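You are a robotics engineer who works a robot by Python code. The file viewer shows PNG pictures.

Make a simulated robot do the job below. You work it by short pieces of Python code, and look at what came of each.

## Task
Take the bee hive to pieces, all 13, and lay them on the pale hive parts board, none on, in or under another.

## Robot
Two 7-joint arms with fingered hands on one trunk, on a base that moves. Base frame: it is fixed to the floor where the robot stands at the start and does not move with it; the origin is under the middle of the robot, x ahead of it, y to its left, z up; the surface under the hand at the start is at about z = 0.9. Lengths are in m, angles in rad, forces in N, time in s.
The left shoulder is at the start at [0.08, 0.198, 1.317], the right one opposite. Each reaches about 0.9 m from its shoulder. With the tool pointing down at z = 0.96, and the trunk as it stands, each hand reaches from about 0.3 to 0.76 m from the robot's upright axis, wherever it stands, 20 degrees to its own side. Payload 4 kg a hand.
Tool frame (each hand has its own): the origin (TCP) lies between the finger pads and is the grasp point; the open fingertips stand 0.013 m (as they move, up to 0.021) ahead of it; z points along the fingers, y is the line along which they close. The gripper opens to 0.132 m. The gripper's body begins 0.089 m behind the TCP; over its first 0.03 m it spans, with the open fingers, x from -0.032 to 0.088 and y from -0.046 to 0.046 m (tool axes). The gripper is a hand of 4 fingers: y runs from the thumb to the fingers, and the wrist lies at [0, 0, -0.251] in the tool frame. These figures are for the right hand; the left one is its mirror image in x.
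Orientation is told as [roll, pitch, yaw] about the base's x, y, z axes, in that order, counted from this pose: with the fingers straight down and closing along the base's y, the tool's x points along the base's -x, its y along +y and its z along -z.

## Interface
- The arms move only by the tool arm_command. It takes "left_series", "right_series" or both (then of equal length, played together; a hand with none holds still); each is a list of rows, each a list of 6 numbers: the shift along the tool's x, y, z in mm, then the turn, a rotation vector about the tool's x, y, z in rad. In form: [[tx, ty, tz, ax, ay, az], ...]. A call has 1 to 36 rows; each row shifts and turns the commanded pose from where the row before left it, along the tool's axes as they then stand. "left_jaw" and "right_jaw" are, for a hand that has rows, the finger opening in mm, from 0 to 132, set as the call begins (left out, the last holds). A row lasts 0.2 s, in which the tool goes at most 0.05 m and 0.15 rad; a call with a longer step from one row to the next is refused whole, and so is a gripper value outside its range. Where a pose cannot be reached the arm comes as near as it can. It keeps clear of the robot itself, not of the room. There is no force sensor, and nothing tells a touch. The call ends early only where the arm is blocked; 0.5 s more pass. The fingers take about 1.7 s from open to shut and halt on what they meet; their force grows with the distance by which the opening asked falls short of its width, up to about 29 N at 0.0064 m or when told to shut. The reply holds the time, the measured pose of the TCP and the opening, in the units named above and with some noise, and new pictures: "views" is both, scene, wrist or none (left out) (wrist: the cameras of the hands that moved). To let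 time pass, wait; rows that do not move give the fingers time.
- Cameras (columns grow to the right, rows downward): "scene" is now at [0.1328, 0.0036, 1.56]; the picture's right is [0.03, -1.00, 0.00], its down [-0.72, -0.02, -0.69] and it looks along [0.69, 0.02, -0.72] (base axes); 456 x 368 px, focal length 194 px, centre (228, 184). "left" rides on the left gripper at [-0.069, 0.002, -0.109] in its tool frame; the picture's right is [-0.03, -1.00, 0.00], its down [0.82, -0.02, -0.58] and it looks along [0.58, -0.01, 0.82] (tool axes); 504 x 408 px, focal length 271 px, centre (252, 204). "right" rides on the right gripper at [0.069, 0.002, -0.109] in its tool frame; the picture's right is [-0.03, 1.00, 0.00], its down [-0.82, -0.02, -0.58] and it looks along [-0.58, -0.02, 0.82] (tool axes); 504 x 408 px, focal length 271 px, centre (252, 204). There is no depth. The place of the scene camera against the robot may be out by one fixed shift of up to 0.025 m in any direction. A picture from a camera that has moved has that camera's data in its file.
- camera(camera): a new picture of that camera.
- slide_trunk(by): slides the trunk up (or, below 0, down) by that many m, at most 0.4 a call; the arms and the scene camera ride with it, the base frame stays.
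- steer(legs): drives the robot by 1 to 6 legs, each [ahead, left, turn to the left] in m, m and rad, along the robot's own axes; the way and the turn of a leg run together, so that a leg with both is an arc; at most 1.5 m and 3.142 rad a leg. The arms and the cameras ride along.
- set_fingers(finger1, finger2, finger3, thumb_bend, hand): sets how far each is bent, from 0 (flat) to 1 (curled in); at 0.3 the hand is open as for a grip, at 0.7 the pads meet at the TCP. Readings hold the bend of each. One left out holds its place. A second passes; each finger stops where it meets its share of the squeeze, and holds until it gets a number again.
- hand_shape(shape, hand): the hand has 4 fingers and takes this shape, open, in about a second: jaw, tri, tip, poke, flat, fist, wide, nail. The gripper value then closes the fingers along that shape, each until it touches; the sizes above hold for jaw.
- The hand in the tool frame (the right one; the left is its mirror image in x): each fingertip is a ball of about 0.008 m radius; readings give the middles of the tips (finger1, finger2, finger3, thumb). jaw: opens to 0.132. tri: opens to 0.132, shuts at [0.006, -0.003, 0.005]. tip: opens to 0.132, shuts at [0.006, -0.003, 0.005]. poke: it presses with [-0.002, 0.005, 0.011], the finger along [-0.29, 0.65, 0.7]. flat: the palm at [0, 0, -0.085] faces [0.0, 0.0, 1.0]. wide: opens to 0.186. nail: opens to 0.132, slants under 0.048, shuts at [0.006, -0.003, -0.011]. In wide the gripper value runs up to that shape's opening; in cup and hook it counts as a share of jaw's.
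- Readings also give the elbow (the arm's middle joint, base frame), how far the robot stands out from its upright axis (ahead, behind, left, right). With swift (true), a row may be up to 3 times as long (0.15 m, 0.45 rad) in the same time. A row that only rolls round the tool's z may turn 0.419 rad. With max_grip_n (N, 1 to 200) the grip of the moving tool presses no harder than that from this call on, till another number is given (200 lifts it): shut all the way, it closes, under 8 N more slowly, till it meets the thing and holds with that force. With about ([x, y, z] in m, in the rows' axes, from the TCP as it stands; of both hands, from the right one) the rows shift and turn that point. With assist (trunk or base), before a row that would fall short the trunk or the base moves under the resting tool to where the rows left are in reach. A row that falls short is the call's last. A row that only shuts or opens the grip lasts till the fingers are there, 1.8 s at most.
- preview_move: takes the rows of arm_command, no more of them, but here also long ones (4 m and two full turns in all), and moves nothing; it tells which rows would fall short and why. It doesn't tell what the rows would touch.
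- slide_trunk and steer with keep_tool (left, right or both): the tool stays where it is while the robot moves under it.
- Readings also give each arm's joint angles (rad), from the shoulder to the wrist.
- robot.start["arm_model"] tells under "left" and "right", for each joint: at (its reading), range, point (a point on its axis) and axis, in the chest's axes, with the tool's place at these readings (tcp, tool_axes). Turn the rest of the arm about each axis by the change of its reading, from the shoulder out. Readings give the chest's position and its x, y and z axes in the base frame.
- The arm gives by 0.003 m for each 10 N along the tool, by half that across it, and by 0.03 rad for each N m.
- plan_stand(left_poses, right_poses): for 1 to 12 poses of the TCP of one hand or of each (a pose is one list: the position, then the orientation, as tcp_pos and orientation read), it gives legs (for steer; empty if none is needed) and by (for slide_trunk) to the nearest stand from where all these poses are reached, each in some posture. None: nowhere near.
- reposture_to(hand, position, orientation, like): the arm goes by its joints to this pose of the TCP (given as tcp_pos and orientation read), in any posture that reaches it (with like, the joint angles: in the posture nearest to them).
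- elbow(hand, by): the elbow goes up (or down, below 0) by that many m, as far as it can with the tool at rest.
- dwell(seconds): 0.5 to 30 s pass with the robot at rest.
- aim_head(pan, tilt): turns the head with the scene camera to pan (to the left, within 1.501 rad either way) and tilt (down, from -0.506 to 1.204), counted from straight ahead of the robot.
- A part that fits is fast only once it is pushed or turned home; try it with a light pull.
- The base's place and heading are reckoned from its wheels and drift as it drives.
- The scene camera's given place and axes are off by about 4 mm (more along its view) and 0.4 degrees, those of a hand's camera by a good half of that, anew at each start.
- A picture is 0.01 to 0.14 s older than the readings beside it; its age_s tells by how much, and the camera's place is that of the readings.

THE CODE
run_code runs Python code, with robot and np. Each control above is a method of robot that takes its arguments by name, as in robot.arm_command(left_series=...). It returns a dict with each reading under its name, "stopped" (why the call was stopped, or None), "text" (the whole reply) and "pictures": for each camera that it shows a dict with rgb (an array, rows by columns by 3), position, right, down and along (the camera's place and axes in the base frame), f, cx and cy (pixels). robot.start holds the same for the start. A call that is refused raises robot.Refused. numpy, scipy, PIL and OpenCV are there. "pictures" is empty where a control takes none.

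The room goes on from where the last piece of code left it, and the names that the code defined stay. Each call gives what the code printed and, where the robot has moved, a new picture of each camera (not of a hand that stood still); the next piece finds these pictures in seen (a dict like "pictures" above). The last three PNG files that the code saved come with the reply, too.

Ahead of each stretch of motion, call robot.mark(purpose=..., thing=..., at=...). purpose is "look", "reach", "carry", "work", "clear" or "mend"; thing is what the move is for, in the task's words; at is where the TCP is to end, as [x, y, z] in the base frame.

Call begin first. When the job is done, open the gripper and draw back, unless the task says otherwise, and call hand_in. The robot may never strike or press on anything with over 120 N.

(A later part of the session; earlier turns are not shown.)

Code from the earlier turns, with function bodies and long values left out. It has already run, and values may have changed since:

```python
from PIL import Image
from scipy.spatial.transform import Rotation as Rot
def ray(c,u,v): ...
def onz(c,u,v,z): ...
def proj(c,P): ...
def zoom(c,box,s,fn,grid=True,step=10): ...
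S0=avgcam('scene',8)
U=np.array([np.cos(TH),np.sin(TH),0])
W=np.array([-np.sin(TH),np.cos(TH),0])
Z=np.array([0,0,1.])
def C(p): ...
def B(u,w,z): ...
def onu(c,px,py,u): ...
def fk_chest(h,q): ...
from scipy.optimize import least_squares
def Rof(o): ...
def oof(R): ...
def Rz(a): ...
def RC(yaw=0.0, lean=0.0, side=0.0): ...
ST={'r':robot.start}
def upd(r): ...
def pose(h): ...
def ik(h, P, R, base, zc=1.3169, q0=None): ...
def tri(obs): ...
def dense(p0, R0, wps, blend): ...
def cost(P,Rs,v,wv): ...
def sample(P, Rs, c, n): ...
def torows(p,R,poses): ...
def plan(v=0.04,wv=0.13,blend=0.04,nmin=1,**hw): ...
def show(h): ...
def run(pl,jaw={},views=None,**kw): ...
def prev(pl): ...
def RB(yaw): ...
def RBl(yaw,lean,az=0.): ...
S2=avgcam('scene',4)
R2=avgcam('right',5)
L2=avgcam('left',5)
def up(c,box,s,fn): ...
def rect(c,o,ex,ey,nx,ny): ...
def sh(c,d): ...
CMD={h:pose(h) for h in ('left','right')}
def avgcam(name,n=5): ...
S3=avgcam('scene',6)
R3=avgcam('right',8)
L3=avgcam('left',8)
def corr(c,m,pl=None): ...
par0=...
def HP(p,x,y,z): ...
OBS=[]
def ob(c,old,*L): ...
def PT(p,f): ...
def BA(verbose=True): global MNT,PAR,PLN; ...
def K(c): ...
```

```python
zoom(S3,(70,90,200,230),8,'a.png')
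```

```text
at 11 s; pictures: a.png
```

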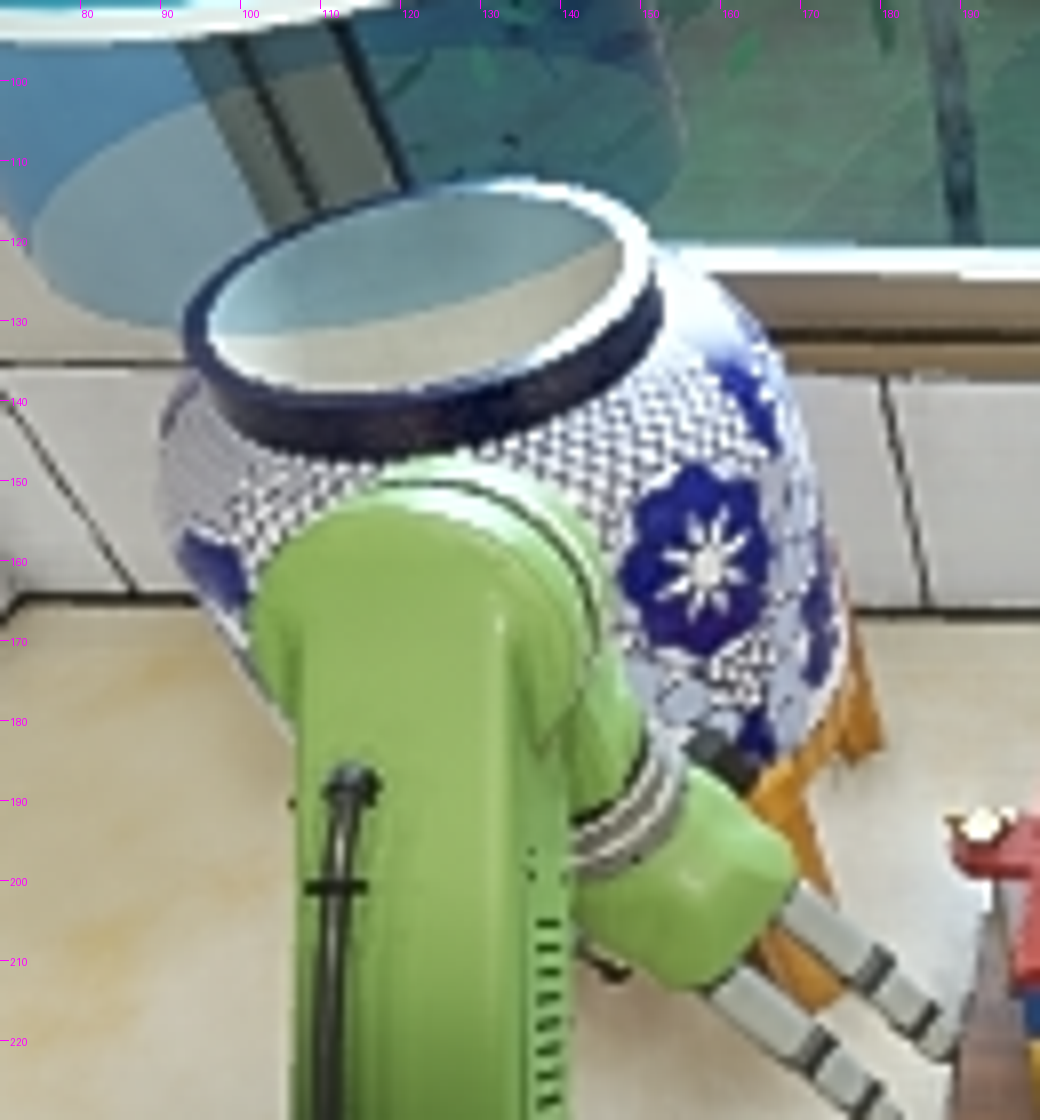

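```python
S0k=corr(S0,MNT['scene'],PLN); S3k=K(S3)
P,e=tri([(S0k,100.5,114),(S3k,158.5,160.5)]); print('flower',C(P).round(3),e)
def azs(c,l):
    return [np.arctan2(*C(ray(c,*x))[1::-1]) for x in l]
lines=[]
for c,l,rr in ((S3k,[(90,148),(91,156),(93,162),(101,173)],[(161,127),(168,137),(171,147),(174,158)]),(S0k,[(27,103),(28,112),(33,120),(45,136)],[(104,87),(111,95),(116,110),(120,120)])):
    lines.append((C(c['position'])[:2],max(azs(c,l)),1)); lines.append((C(c['position'])[:2],min(azs(c,rr)),-1))
def f(x): return [ (-(x[0]-p[0])*np.sin(a)+(x[1]-p[1])*np.cos(a))+s*x[2] for p,a,s in lines]
s=least_squares(f,[.95,.48,.15]); print(s.x,s.fun)
print('leg',C(onz(K(L3),343,127,.912)),C(onz(K(L3),363,130,.912)), C(onz(K(L3),332,149,.912)))
for n,(a,b) in dict(FL=(176.3,287.5),F2=(270,290.5)).items(): print(n,C(onz(S3k,a,b,.9176)))
print('BL',C(onz(K(L3),302.5,201.25,.9176)))
zoom(S3,(230,150,420,320),6,'a.png')
```

```text
flower [0.882 0.355 1.211] [array([ 0.1, -0. ]), array([-0.1,  0. ])]
[0.97143009 0.48388222 0.14451102] [-0.00016777 -0.00036887  0.00016576  0.00036686]
leg [0.84151503 0.36611096 0.912     ] [0.8569188  0.38680357 0.912     ] [0.86699157 0.34561346 0.912     ]
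FL [0.54890106 0.27639667 0.9176    ]
F2 [ 0.54733954 -0.04898286  0.9176    ]
BL [0.93667145 0.27954013 0.9176    ]
at 11 s; pictures: a.png
```

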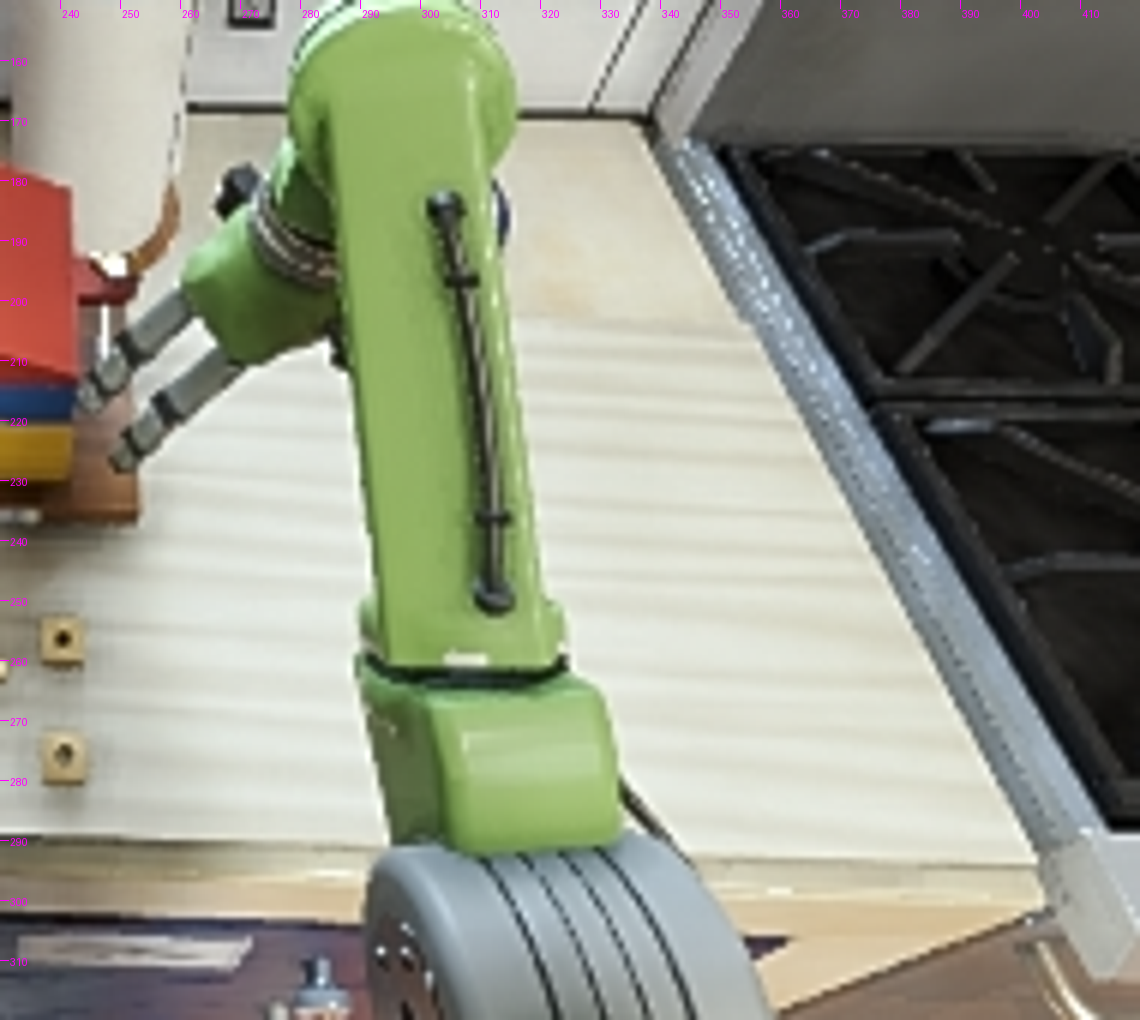

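```python
from PIL import ImageDraw
def overlay(c,box,s,fn,balls=(),segs=(),step=10):
    zoom(c,box,s,fn,step=step); im=Image.open(fn); d=ImageDraw.Draw(im); k=K(c)
    tr=lambda P:tuple((proj(k,P)-box[:2])*s)
    for P,rad in balls:
        v=P-k['position']; v/=np.linalg.norm(v); a=np.cross(v,k['right']); a/=np.linalg.norm(a); b=np.cross(v,a)
        d.line([tr(P+rad*(a*np.cos(t)+b*np.sin(t))) for t in np.linspace(0,2*np.pi,40)],fill=(0,255,0))
    for sg in segs: d.line([tr(P) for P in sg],fill=(0,255,255))
    im.save(fn)
def tips(h):
    p,R=pose(h); return [p+R@np.array(t) for t in ST['r'][h+'_fingertips']]
overlay(L3,(0,100,504,280),3,'a.png',balls=[(t,.008) for t in tips('left')],step=20)
overlay(R3,(0,100,504,280),3,'b.png',balls=[(t,.008) for t in tips('right')],step=20)
NL=PT(PAR,'0,ny,zn'); NR=PT(PAR,'0,-ny,zn')
def Raz(h,az,lean=0.,side=0.):  # az: side on which the hand camera sits, from the counter's inward axis
    return RC(az if h=='left' else az-np.pi,lean,side)
pl=plan(left=[(B(.79,.27,1.14),Raz('left',2.0,.08)),(NL+[0,0,.045],Raz('left',np.pi/2))],right=[(B(.79,-.02,1.145),Raz('right',2.6,.08)),(NR+[0,0,.045],Raz('right',np.pi/2))])
prev(pl)
```

```text
17 every row is in reach
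left fingertips at the last pose, as now bent (base frame): [[0.712, 0.381, 1.125], [0.718, 0.345, 1.125], [0.864, 0.369, 1.125], [0.858, 0.405, 1.125]]
right fingertips at the last pose, as now bent (base frame): [[0.896, 0.184, 1.125], [0.902, 0.149, 1.125], [0.755, 0.125, 1.125], [0.75, 0.16, 1.125]]
at 11 s; pictures: scene, a.png, b.png
```

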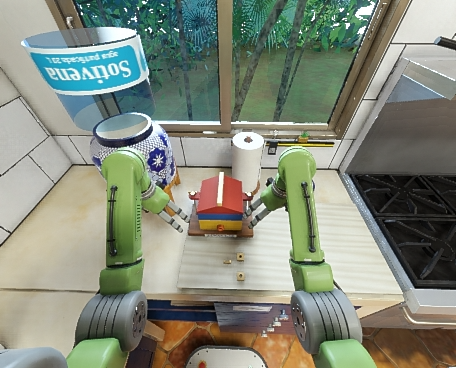

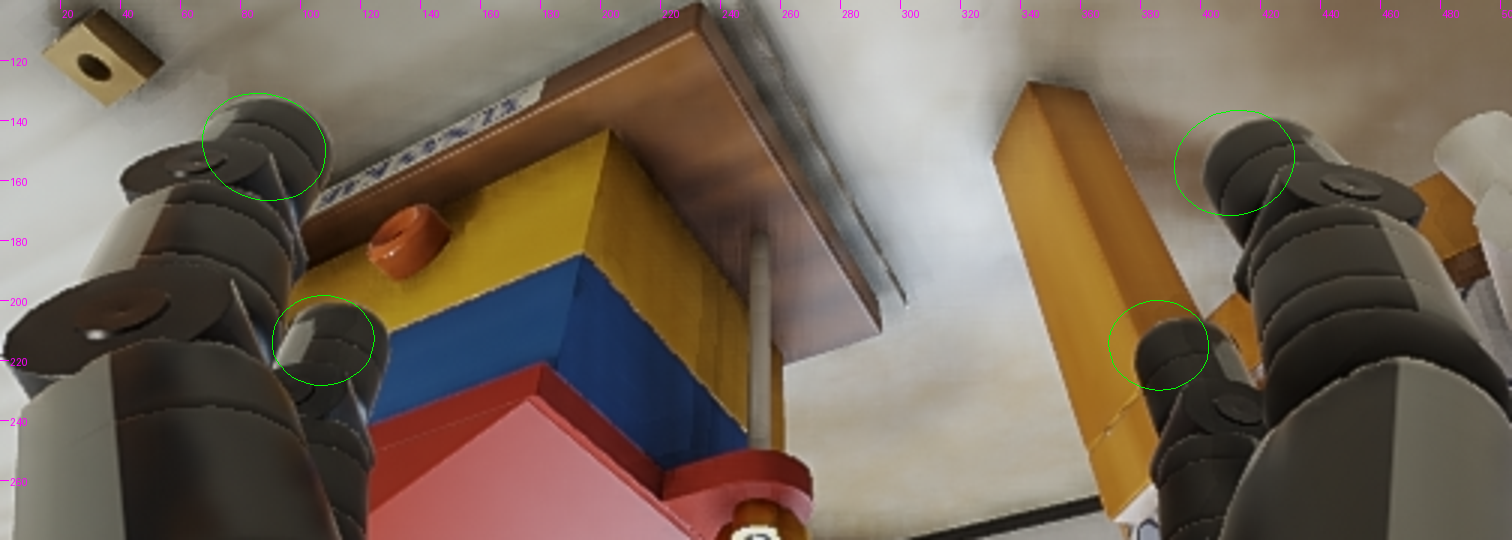

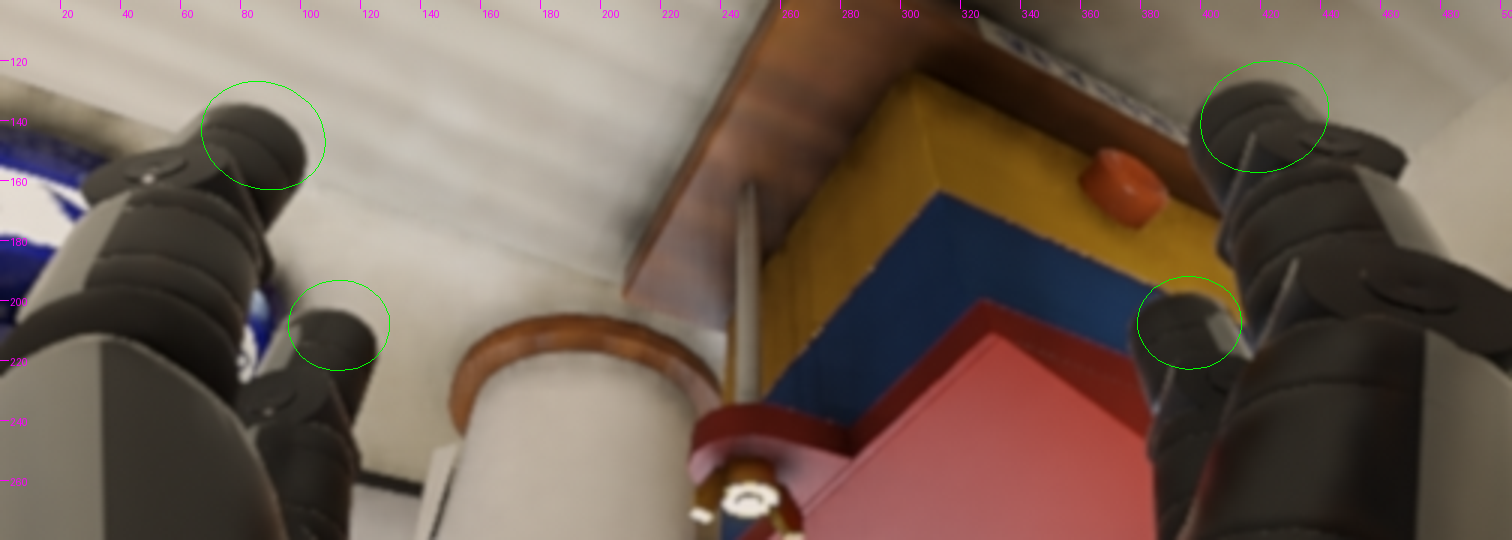

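```python
robot.mark(purpose='reach',thing='both wing nuts',at=list(NR+[0,0,.035]))
pl=plan(left=[(B(.79,.27,1.14),Raz('left',2.0,.08)),(NL+[0,0,.035],Raz('left',np.pi/2))],right=[(B(.79,-.02,1.145),Raz('right',2.6,.08)),(NR+[0,0,.035],Raz('right',np.pi/2))])
r=run(pl,jaw=dict(left=32,right=32))
print(r['left_fingertips'],r['right_fingertips'],r['chest position'])
S4=avgcam('scene',3); R4=avgcam('right',6); L4=avgcam('left',6)
overlay(L4,(150,60,350,260),5,'a.png',balls=[(t,.008) for t in tips('left')]+[(NL,.004)])
overlay(R4,(150,60,350,260),5,'b.png',balls=[(t,.008) for t in tips('right')]+[(NR,.004)])
```

```text
left uwz [0.8389 0.2436 1.1206] err [-1.4  0.7  1.7] [ 0.003  0.001 -0.002] gap 0.0313 q [-0.1   0.54  0.75  0.77  1.29 -2.86 -1.76]
right uwz [0.8395 0.0181 1.1204] err [-0.8 -2.4  1.5] [-0.001 -0.001  0.004] gap 0.0304 q [-0.22  0.56  1.16  0.1   0.82 -2.28  1.04]
[[-0.0182, 0.0244, 0.0056], [0.0184, 0.0245, 0.0055], [0.0185, -0.0245, 0.0056], [-0.0181, -0.0235, 0.0051]] [[0.018, 0.0231, 0.0052], [-0.0185, 0.0227, 0.0055], [-0.0173, -0.0229, 0.0055], [0.0178, -0.024, 0.0054]] [0.1995, 0.132, 1.4183]
at 15 s; pictures: scene, right, left, a.png, b.png
```

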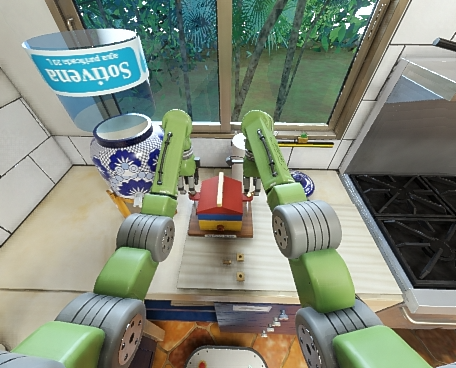

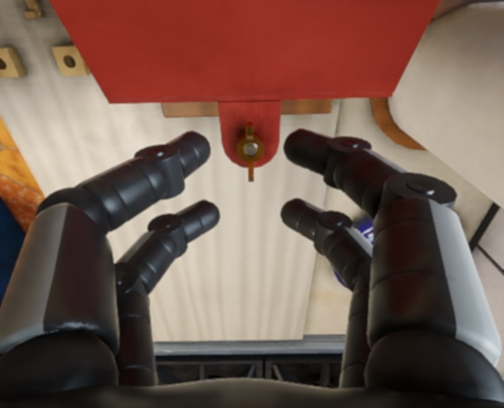

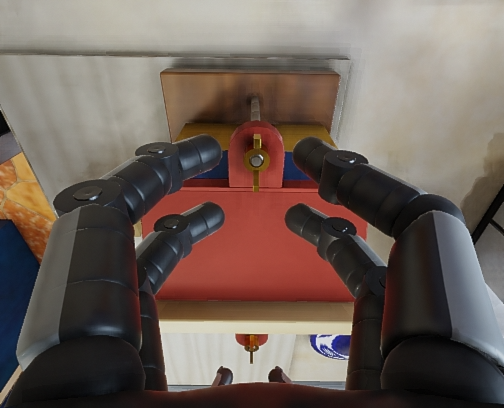

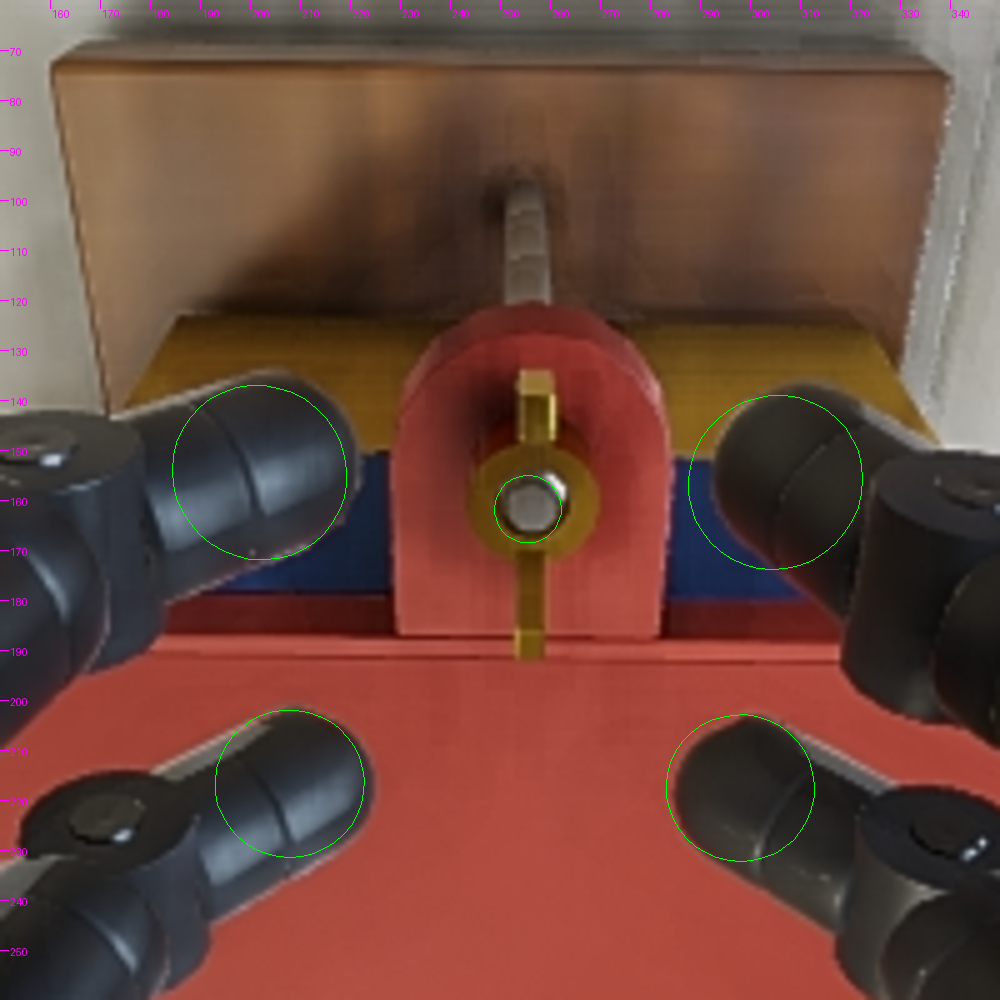

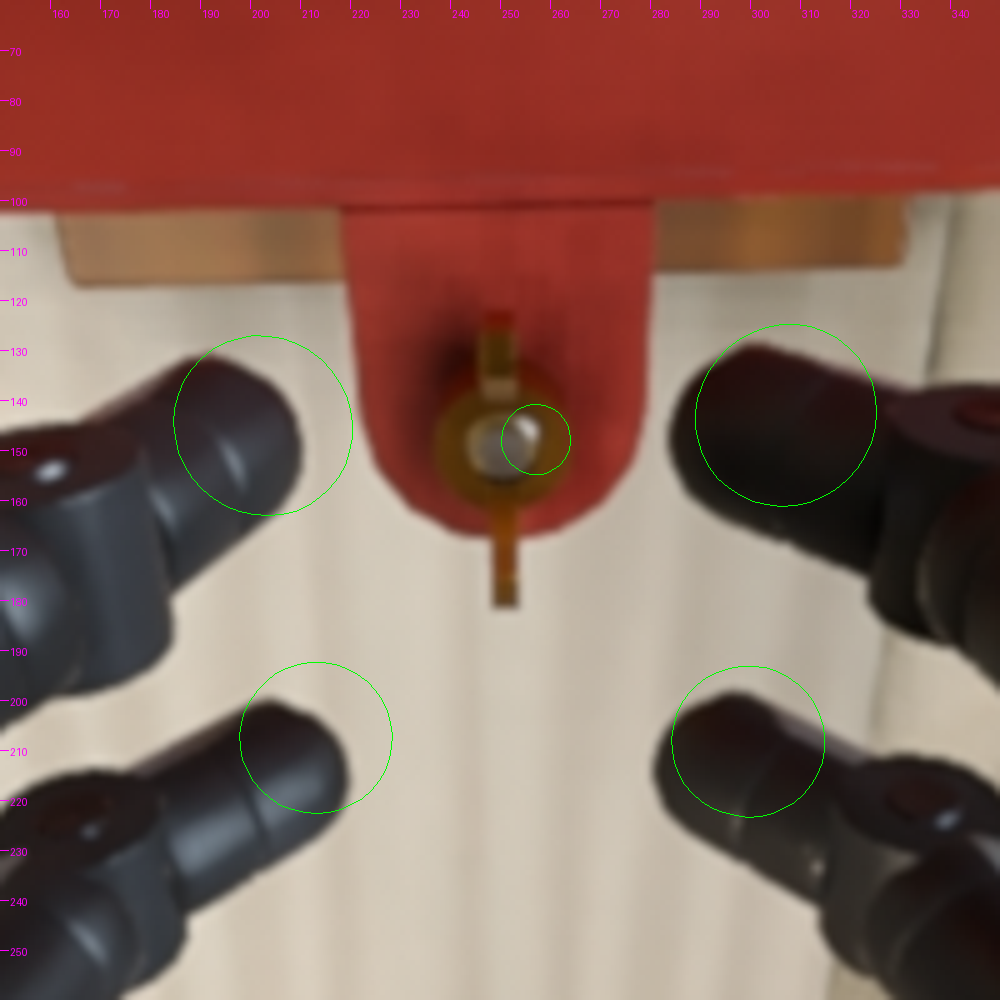

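```python
def avgcam(name,n=5):
    rs=[robot.camera(camera=name) for i in range(n)]; cs=[r['pictures'][name] for r in rs]
    c=dict(cs[-1]); c['rgb']=np.clip(np.mean([x['rgb'].astype(float) for x in cs],0),0,255).astype(np.uint8)
    for k in ('position','right','down','along'): c[k]=np.mean([x[k] for x in cs],0)
    c['name']=name
    if name!='scene' and name+'_tcp_pos' in rs[0]:
        c['p']=np.mean([r[name+'_tcp_pos'] for r in rs],0); c['R']=Rot.from_matrix([Rof(r[name+'_orientation']) for r in rs]).mean().as_matrix()
        c['tt']=np.mean([r[name+'_fingertips'] for r in rs],0); c['tips']=[c['p']+c['R']@t for t in c['tt']]
        c['sd']=np.std([r[name+'_tcp_pos'] for r in rs],0); c['gap']=np.mean([r[name+'_finger_gap'] for r in rs])
    return c
R4=avgcam('right',10); L4=avgcam('left',10)
print(R4.keys()); print(R4['tt'].round(4),L4['tt'].round(4),R4['sd'],C(R4['p']),C(L4['p']))
fx=lambda P:(lambda p:P)
ob(L4,0,('0,ny,zn',256.6,160.3),('0,ny,zn',256.6,160.3),('-hx,hy,z1',185.5,123),('hx,hy,z1',322,125),('-bx,by,z1',160.5,73),('bx,by,z1',340,75.5),('0,-ny,zn',252.3,347.5),
   (fx(L4['tips'][0]),203.5,153.5),(fx(L4['tips'][1]),209.5,216.5),(fx(L4['tips'][2]),299.5,217.5),(fx(L4['tips'][3]),309,155))
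ob(R4,0,('0,-ny,zn',250.4,148.3),('0,-ny,zn',250.4,148.3),('-bx,-by,z1',164.5,117.3),('bx,-by,z1',331,113),('-rx,-ry,z4',109,103),('rx,-ry,z4',392,96),('A',70.5,62.5),
   (fx(R4['tips'][0]),301,146.5),(fx(R4['tips'][1]),295.5,213),(fx(R4['tips'][2]),204,214.5),(fx(R4['tips'][3]),193,148))
BA()
NL=PT(PAR,'0,ny,zn'); NR=PT(PAR,'0,-ny,zn')
for c,px,N in ((L4,(256.6,160.3),NL),(R4,(250.4,148.3),NR)):
    print(c['name'],C(N).round(4),C(onz(K(c),*px,PAR['zn'])).round(4))
```

```text
dict_keys(['position', 'right', 'down', 'along', 'f', 'cx', 'cy', 'age_s', 'rgb', 'name'])
Traceback (most recent call last):
  File "code23", line 13, in <module>
    print(R4.keys()); print(R4['tt'].round(4),L4['tt'].round(4),R4['sd'],C(R4['p']),C(L4['p']))
                            ~~^^^^^^
KeyError: 'tt'
at 15 s; pictures: none, as the robot has not moved
```

```python
MOUNT={}
for h in ('left','right'):
    c=robot.start['pictures'][h]; p=np.array(robot.start[h+'_tcp_pos']); R=Rof(robot.start[h+'_orientation'])
    A=np.array([c['right'],c['down'],c['along']]).T
    MOUNT[h]=(R.T@(c['position']-p),R.T@A); print(h,MOUNT[h][0].round(4),MOUNT[h][1].round(4).T.tolist())
    print([robot.camera(camera=h)['pictures'][h]['position'] for i in range(3)])
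def toolof(c):
    t,M=MOUNT[c['name']]; A=np.array([c['right'],c['down'],c['along']]).T; u_,s_,vt=np.linalg.svd(A@M.T); R=u_@vt
    return c['position']-R@t,R
for c in (L4,R4):
    p,R=toolof(c); print(C(p).round(4),C(CMD[c['name']][0]).round(4),Rot.from_matrix(R@CMD[c['name']][1].T).as_rotvec().round(4))
    tt=np.array(ST['r'][c['name']+'_fingertips']); g=ST['r'][c['name']+'_finger_gap']/2+.008
    c['tips']=[p+R@np.array([np.sign(t[0])*.018,np.sign(t[1])*g,.0053]) for t in tt]
fx=lambda P:(lambda p:P)
ob(L4,0,('0,ny,zn',256.6,160.3),('0,ny,zn',256.6,160.3),('-hx,hy,z1',185.5,123),('hx,hy,z1',322,125),('-bx,by,z1',160.5,73),('bx,by,z1',340,75.5),('0,-ny,zn',252.3,347.5),
   (fx(L4['tips'][0]),203.5,153.5),(fx(L4['tips'][1]),209.5,216.5),(fx(L4['tips'][2]),299.5,217.5),(fx(L4['tips'][3]),309,155))
ob(R4,0,('0,-ny,zn',250.4,148.3),('0,-ny,zn',250.4,148.3),('-bx,-by,z1',164.5,117.3),('bx,-by,z1',331,113),('-rx,-ry,z4',109,103),('rx,-ry,z4',392,96),('A',70.5,62.5),
   (fx(R4['tips'][0]),301,146.5),(fx(R4['tips'][1]),295.5,213),(fx(R4['tips'][2]),204,214.5),(fx(R4['tips'][3]),193,148))
BA()
NL=PT(PAR,'0,ny,zn'); NR=PT(PAR,'0,-ny,zn')
for c,px,N in ((L4,(256.6,160.3),NL),(R4,(250.4,148.3),NR)):
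    print(c['name'],C(N).round(4),C(onz(K(c),*px,PAR['zn'])).round(4))
```

```text
left [-0.0699  0.0028 -0.1113] [[-0.0253, -0.9997, 0.0006], [0.8152, -0.021, -0.5788], [0.5786, -0.0141, 0.8155]]
[array([0.7758, 0.445 , 1.2314]), array([0.7758, 0.445 , 1.2314]), array([0.7758, 0.445 , 1.2314])]
right [ 0.0692  0.0012 -0.1089] [[-0.0258, 0.9997, -0.0], [-0.8166, -0.0212, -0.5768], [-0.5766, -0.0149, 0.8169]]
[array([0.8153, 0.222 , 1.2305]), array([0.8153, 0.222 , 1.2305]), array([0.8153, 0.222 , 1.2305])]
[0.8399 0.2447 1.1198] [0.8402 0.2429 1.1189] [ 0.0047  0.0014 -0.0042]
[0.8397 0.0182 1.1217] [0.8403 0.0205 1.1189] [-0.0016 -0.0023  0.0046]
{'uc': (np.float64(0.84), np.float64(0.2)), 'wc': (np.float64(0.1319), np.float64(0.2)), 'a': (np.float64(-0.0086), np.float64(1.4)), 'bx': (np.float64(0.0922), np.float64(0.5)), 'by': (np.float64(0.134), np.float64(0.3)), 'z0': (np.float64(0.9164), np.float64(0.8)), 'z1': (np.float64(0.9377), np.float64(0.7)), 'hx': (np.float64(0.0736), np.float64(0.5)), 'hy': (np.float64(0.0844), np.float64(0.3)), 'z2': (np.float64(1.009), np.float64(0.8)), 'z3': (np.float64(1.0594), np.float64(0.6)), 'rx': (np.float64(0.0795), np.float64(0.3)), 'ry': (np.float64(0.0851), np.float64(0.3)), 'z4': (np.float64(1.0711), np.float64(0.5)), 'z5': (np.float64(1.1059), np.float64(0.7)), 'z6': (np.float64(1.1232), np.float64(0.6)), 'hw': (np.float64(0.0066), np.float64(0.4)), 'hl': (np.float64(0.0803), np.float64(0.7)), 'ny': (np.float64(0.1107), np.float64(0.3)), 'zn': (np.float64(1.0807), np.float64(0.6)), 'Au': (np.float64(0.6602), np.float64(0.6)), 'Aw': (np.float64(0.053), np.float64(0.5)), 'Az': (np.float64(0.9247), np.float64(0.9)), 'Bu': (np.float64(0.59), np.float64(0.8)), 'Bw': (np.float64(0.0532), np.float64(0.9)), 'ly': (np.float64(0.0654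), np.float64(0.6))}
left [ 0.1 -3.   1.4 -4.  -5.9 13.6]
right [ 2.4  0.5  1.8  2.2 -9.7  2.2]
scene [7.2 7.1 5.  1.8 4.3 6.5]
[-0.0069  0.0011 -0.0013]
rms 1.2004904260425222
right (0, '-bx,-by,z1', 271.75, 83.5) [-0.2  2. ]
right (0, 'bx,-by,z1', 207.75, 198.25) [-2.1  4.3]
right (0, '-hx,-hy,z1', 304.25, 123.5) [-1.5 -1.4]
right (0, '0,-ny,zn', 250, 266.5) [-0.4 -1.3]
right (0, '-bx,-ly,z0', 325.75, 105) [-1.7  0.8]
left (0, 'bx,by,z1', 293.75, 210.25) [1.7 3.2]
left (0, 'A', 32.5, 121.5) [-2.5  0.5]
right (1, 'bx,-by,z1', 281, 294) [-1.5  0.8]
left (0, 'bx,by,z1', 340, 75.5) [8.4 0.1]
right (0, '-bx,-by,z1', 164.5, 117.3) [ 1.3 -1.7]
right (0, 'bx,-by,z1', 331, 113) [ 7.7 -0.7]
right (0, '-rx,-ry,z4', 109, 103) [-0.8 -1.6]
right (0, 'A', 70.5, 62.5) [ 1.7 -3. ]
right (0, <function <lambda>.<locals>.<lambda> at 0x7fb85c37f9c0>, 301, 146.5) [0.4 1.5]
right (0, <function <lambda>.<locals>.<lambda> at 0x7fb85c37f880>, 204, 214.5) [3.8 0.2]
right (0, <function <lambda>.<locals>.<lambda> at 0x7fb85c37f7e0>, 193, 148) [4.6 3. ]
left [0.8409 0.2426 1.0807] [0.841  0.2431 1.0807]
right [0.839  0.0212 1.0807] [0.8393 0.0212 1.0807]
at 15 s; pictures: none, as the robot has not moved
```

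```python
MOUNT['left']=(np.array([-.069,.002,-.109]),MOUNT['left'][1]); MOUNT['right']=(np.array([.069,.002,-.109]),MOUNT['right'][1])
par0['bb']=.085
OBS[:]=[(c,o,('bb'+f[2:] if isinstance(f,str) and f.startswith('bx') else f),u,v) for c,o,f,u,v in OBS if not callable(f)]
for c,px in ((L4,[(203.5,153.5),(209.5,216.5),(299.5,217.5),(309,155)]),(R4,[(301,146.5),(295.5,213),(204,214.5),(193,148)])):
    p,R=toolof(c); h=c['name']; print(h,C(p).round(4),C(pose(h)[0]).round(4))
    tt=np.array(ST['r'][h+'_fingertips']); g=ST['r'][h+'_finger_gap']/2+.008
    for i,t in enumerate(tt):
        def f(P,p=p,R=R,t=t,g=g): return p+R@np.array([np.sign(t[0])*.018,np.sign(t[1])*(g+P['dg'])+P['dy'],.0053+P['dz']])
        ob(c,0,(f,*px[i]))
par0.update(dg=0.,dy=0.,dz=0.)
BA()
NL=PT(PAR,'0,ny,zn'); NR=PT(PAR,'0,-ny,zn')
for c,px,N in ((L4,(256.6,160.3),NL),(R4,(250.4,148.3),NR)):
    print(c['name'],C(N).round(4),C(onz(K(c),*px,PAR['zn'])).round(4))
```

```text
left [0.8391 0.2456 1.1221] [0.8389 0.2436 1.1206]
right [0.839  0.0184 1.1216] [0.8395 0.0181 1.1204]
{'uc': (np.float64(0.8399), np.float64(0.2)), 'wc': (np.float64(0.1317), np.float64(0.3)), 'a': (np.float64(-0.0086), np.float64(1.5)), 'bx': (np.float64(0.0935), np.float64(0.4)), 'by': (np.float64(0.1343), np.float64(0.3)), 'z0': (np.float64(0.9197), np.float64(1.4)), 'z1': (np.float64(0.9408), np.float64(1.4)), 'hx': (np.float64(0.0741), np.float64(0.4)), 'hy': (np.float64(0.0846), np.float64(0.3)), 'z2': (np.float64(1.0119), np.float64(1.4)), 'z3': (np.float64(1.062), np.float64(1.3)), 'rx': (np.float64(0.0794), np.float64(0.3)), 'ry': (np.float64(0.0851), np.float64(0.3)), 'z4': (np.float64(1.0736), np.float64(1.3)), 'z5': (np.float64(1.1086), np.float64(1.4)), 'z6': (np.float64(1.126), np.float64(1.4)), 'hw': (np.float64(0.0066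), np.float64(0.4)), 'hl': (np.float64(0.0803), np.float64(0.6)), 'ny': (np.float64(0.1107), np.float64(0.3)), 'zn': (np.float64(1.0833), np.float64(1.4)), 'Au': (np.float64(0.6597), np.float64(0.5)), 'Aw': (np.float64(0.0527), np.float64(0.5)), 'Az': (np.float64(0.9274), np.float64(1.4)), 'Bu': (np.float64(0.5893), np.float64(0.8)), 'Bw': (np.float64(0.053), np.float64(0.9)), 'ly': (np.float64(0.0654), np.float64(0.6)), 'bb': (np.float64(0.0837), np.float64(0.6)), 'dg': (np.float64(0.0005), np.float64(0.2)), 'dy': (np.float64(-0.001), np.float64(0.3)), 'dz': (np.float64(-0.0027), np.float64(1.5))}
left [ 0.5 -0.7 -1.9 -2.1 -8.1 12. ]
right [ 1.2  2.2 -0.   2.8 -5.6  3.4]
scene [7.5 4.9 1.9 1.2 3.9 5.9]
[-0.0067  0.0006 -0.0018]
rms 0.5448171858607533
right (0, '-bx,-by,z1', 271.75, 83.5) [0.1 1.3]
right (0, '-hx,-hy,z1', 304.25, 123.5) [-1.5 -1.3]
right (0, '-rx,-ry,z4', 109, 103) [-0.1 -1.7]
right (0, 'A', 70.5, 62.5) [ 0.5 -3. ]
right (0, <function f at 0x7fb85c37f880>, 193, 148) [1.  2.4]
left [0.8409 0.2424 1.0833] [0.841  0.2428 1.0833]
right [0.839  0.021  1.0833] [0.8388 0.0211 1.0833]
at 15 s; pictures: none, as the robot has not moved
```

```python
for c in (L4,R4): CMD[c['name']]=(toolof(c)[0],CMD[c['name']][1])
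NUT={'left':B(.8412,.2428,0),'right':B(.8385,.0211,0)}
robot.mark(purpose='reach',thing='both wing nuts',at=list(NUT['right']+Z*1.092))
pl=plan(v=0.015,**{h:[(NUT[h]+Z*1.108,Raz(h,np.pi/2-.009)),(NUT[h]+Z*1.092,Raz(h,np.pi/2-.009))] for h in NUT})
r=run(pl)
def grip(views=None,n=1,**jaw):
    kw={k:jaw.pop(k) for k in list(jaw) if k not in ('left','right')}
    return run({h:[CMD[h]]*n for h in jaw},jaw=jaw,views=views,**kw)
r=grip(left=0,right=0,views='wrist')
print(r['left_fingertips'],r['right_fingertips'])
def pair(fn='a.png',box=(152,90,352,290),s=4,hs=('left','right'),n=3):
    cs=[avgcam(h,n) for h in hs]; ims=[]
    for c in cs:
        zoom(c,box,s,fn); ims.append(np.array(Image.open(fn)))
    Image.fromarray(np.hstack(ims)).save(fn); return cs
L5,R5=pair()
```

```text
left uwz [0.8408 0.2394 1.0888] err [-0.4 -3.4 -3.2] [ 0.002 -0.005 -0.002] gap 0.0313 q [-0.1   0.52  0.76  0.74  1.16 -2.72 -1.88]
right uwz [0.8401 0.0229 1.0906] err [ 1.6  1.8 -1.4] [-0.002 -0.001  0.004] gap 0.0304 q [-0.22  0.53  1.08  0.22  0.84 -2.31  1.07]
left uwz [0.8399 0.2374 1.0875] err [-1.3 -5.4 -4.5] [ 0.    -0.001 -0.001] gap 0.0001 q [-0.1   0.52  0.76  0.74  1.17 -2.72 -1.88]
right uwz [0.8415 0.0214 1.0887] err [ 3.   0.3 -3.3] [-0.001  0.001  0.004] gap 0.0 q [-0.22  0.53  1.09  0.22  0.84 -2.31  1.07]
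[[-0.0175, 0.0069, 0.0042], [0.0188, 0.0037, 0.0028], [0.017, -0.0024, 0.0026], [-0.0196, -0.0027, 0.0035]] [[0.0178, 0.0057, 0.0042], [-0.0174, 0.0068, 0.0052], [-0.0179, -0.0057, 0.0031], [0.0188, -0.0006, 0.0021]]
at 18 s; pictures: scene, right, left, a.png
```

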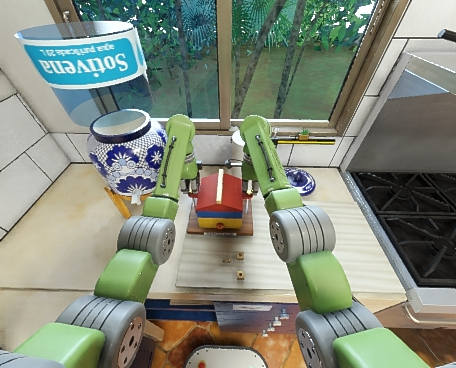

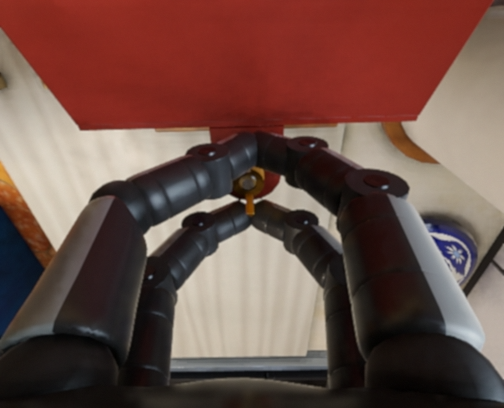

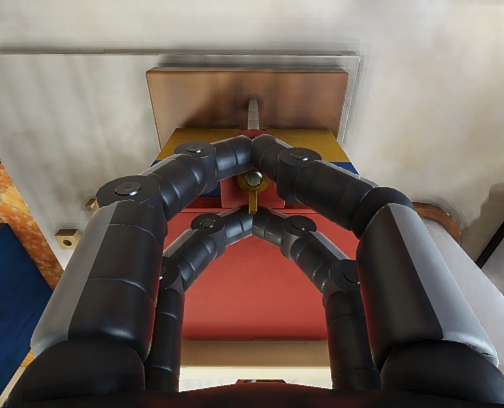

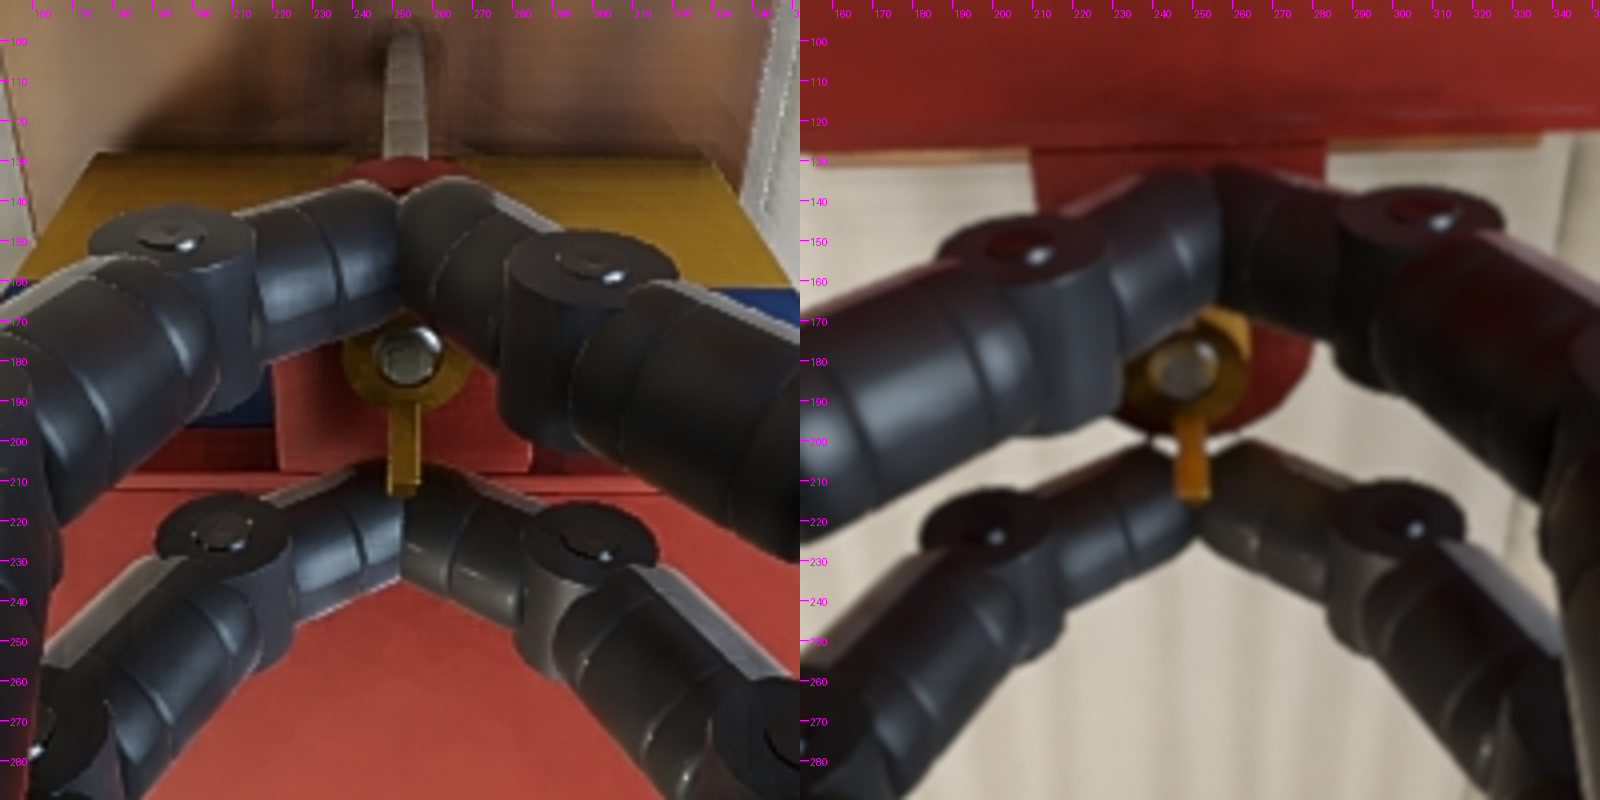

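```python
def intool(c,u,v,zt):
    p,R=toolof(c); k=K(c); o=R.T@(k['position']-p); d=R.T@ray(k,u,v); return o+d*(zt-o[2])/d[2]
for c,px,wt in ((L5,(254,178.7),(252.6,213.3)),(R5,(247.5,182),(250,214.5))):
    p,R=toolof(c); print(c['name'],C(p).round(4))
    for zt in (.003,.006,.009): print('  ',(intool(c,*px,zt)*1000).round(1),(intool(c,*wt,zt-.0085)*1000).round(1))
    print('  world',C(onz(K(c),*px,PAR['zn'])).round(4))
zoom(L5,(130,50,370,240),5,'a.png'); zoom(R5,(60,100,440,240),4,'b.png')
print(ST['r']['chest position'],ST['r']['robot x, y, heading'],ST['r']['left_bend'],ST['r']['right_bend'])
```

```text
left [0.8428 0.2397 1.09  ]
   [-5.  -0.1  3. ] [ 9.4  0.4 -5.5]
   [-3.3 -0.2  6. ] [11.7  0.3 -2.5]
   [-1.5 -0.2  9. ] [14.   0.3  0.5]
  world [0.843  0.2426 1.0833]
right [0.8404 0.0245 1.0898]
   [ 0.8 -1.4  3. ] [-12.5  -0.6  -5.5]
   [-1.  -1.6  6. ] [-14.8  -0.7  -2.5]
   [-2.8 -1.7  9. ] [-17.1  -0.8   0.5]
  world [0.8388 0.0232 1.0833]
[0.2001, 0.1299, 1.4007] [0.1908, 0.1325, 0.159] [0.71, 0.72, 0.73, 0.72] [0.71, 0.71, 0.71, 0.74]
at 18 s; pictures: a.png, b.png
```

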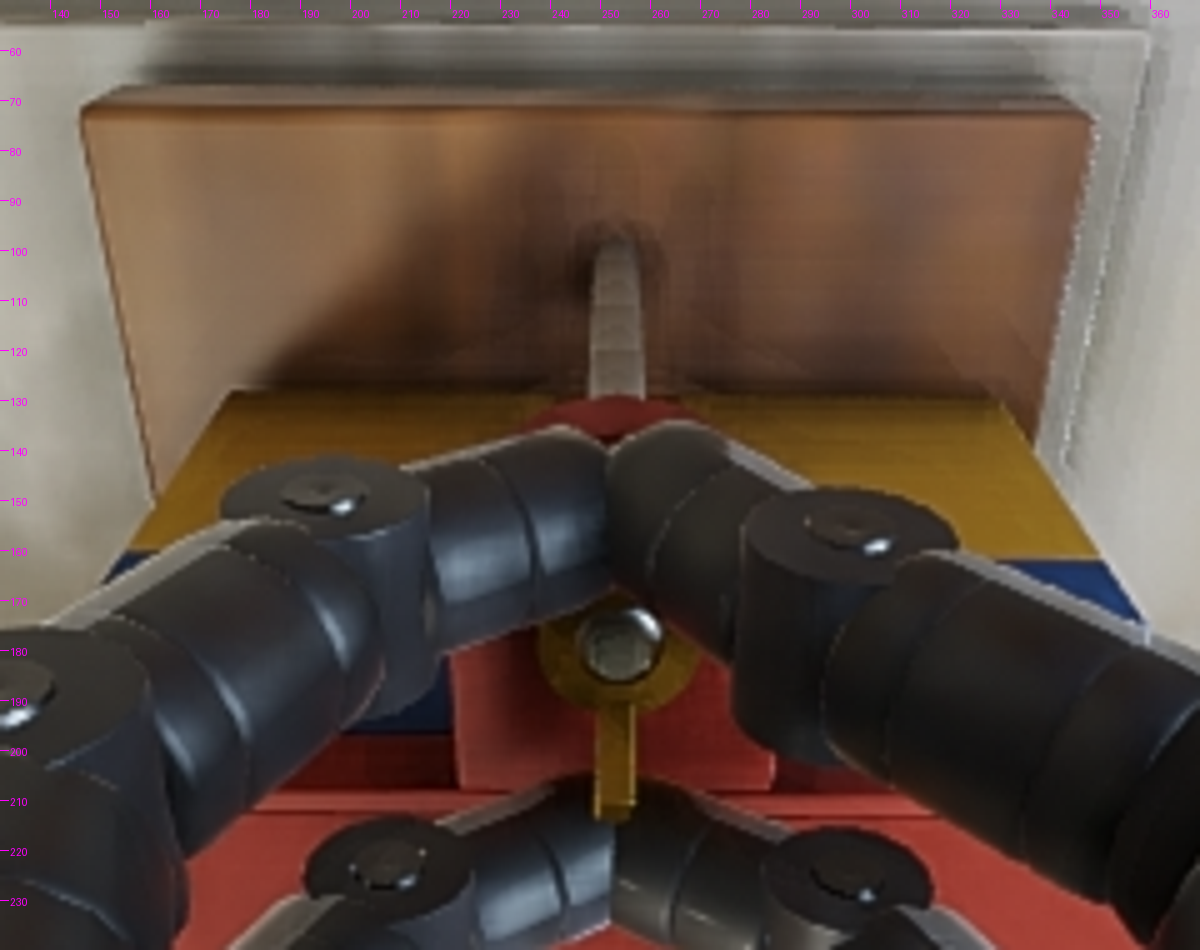

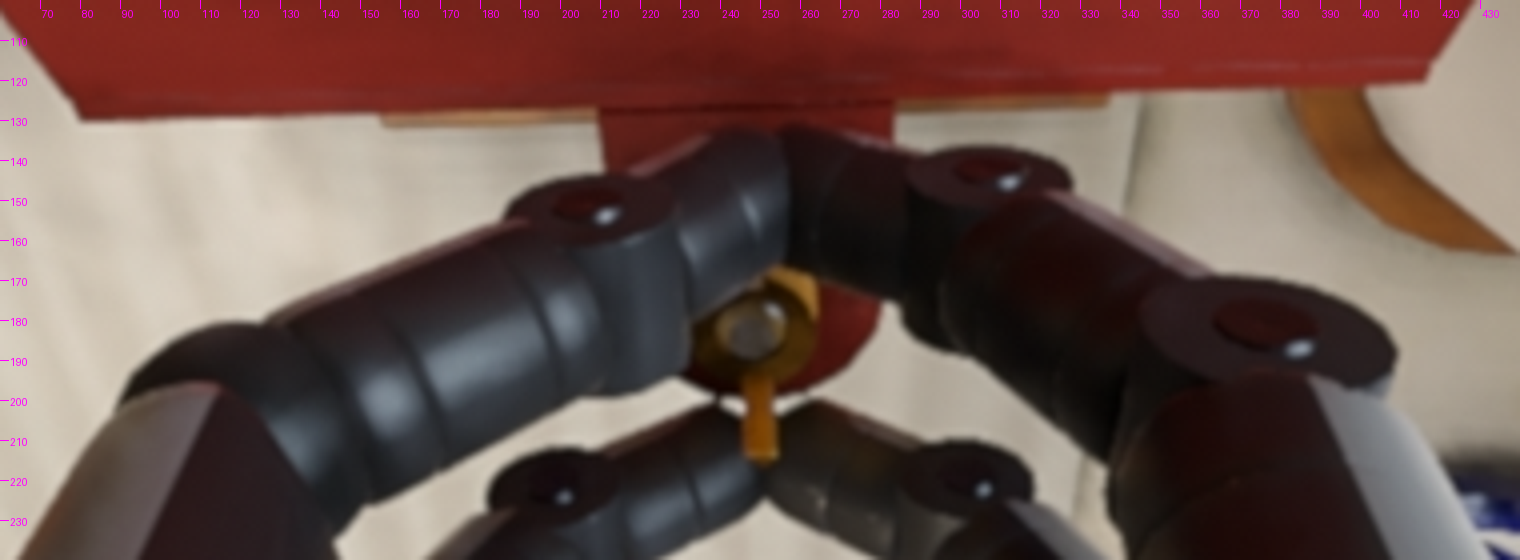

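```python
AZ={'left':np.pi/2-.009,'right':np.pi/2-.009}
def spin(da,shift={},step=0.3,hs=('left','right'),jaw={},views=None,**kw):
    n=int(np.ceil(abs(da)/step))+1; t=np.arange(1,n+1)/n
    w=np.ones(n); w[0]=w[-1]=0.5; s=np.cumsum(w)/w.sum()
    pl={}
    for h in hs:
        p,R=CMD[h]; d=np.array(shift.get(h,np.zeros(3)))
        pl[h]=[(p+d*x,R@Rot.from_rotvec([0,0,-da*x]).as_matrix()) for x in s]
        AZ[h]+=da
    return run(pl,jaw=jaw,views=views,**kw)
robot.mark(purpose='work',thing='both wing nuts',at=list(NUT['right']+Z*1.092))
r=spin(0.7,shift=dict(left=B(0,.003,.002),right=B(-.0015,-.001,.001)),step=0.14)
print(r['left_fingertips'],r['right_fingertips'])
L6,R6=pair()
```

```text
left uwz [0.8413 0.2405 1.0901] err [ 0.1 -5.3 -3.9] [-0.004 -0.003 -0.005] gap 0.0001 q [-0.1   0.46  0.93  0.55  1.   -2.52 -1.35]
right uwz [0.8394 0.0236 1.089 ] err [ 2.4  3.5 -4. ] [ 0.007 -0.002  0.003] gap 0.0 q [-0.22  0.5   0.98  0.41  0.92 -2.41  0.45]
[[-0.0175, 0.0069, 0.0042], [0.0188, 0.0037, 0.0028], [0.017, -0.0024, 0.0026], [-0.0194, -0.0037, 0.0032]] [[0.0178, 0.0057, 0.0042], [-0.0174, 0.0068, 0.0052], [-0.0179, -0.0057, 0.0031], [0.0188, -0.0006, 0.0021]]
at 20 s; pictures: scene, right, left, a.png
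```

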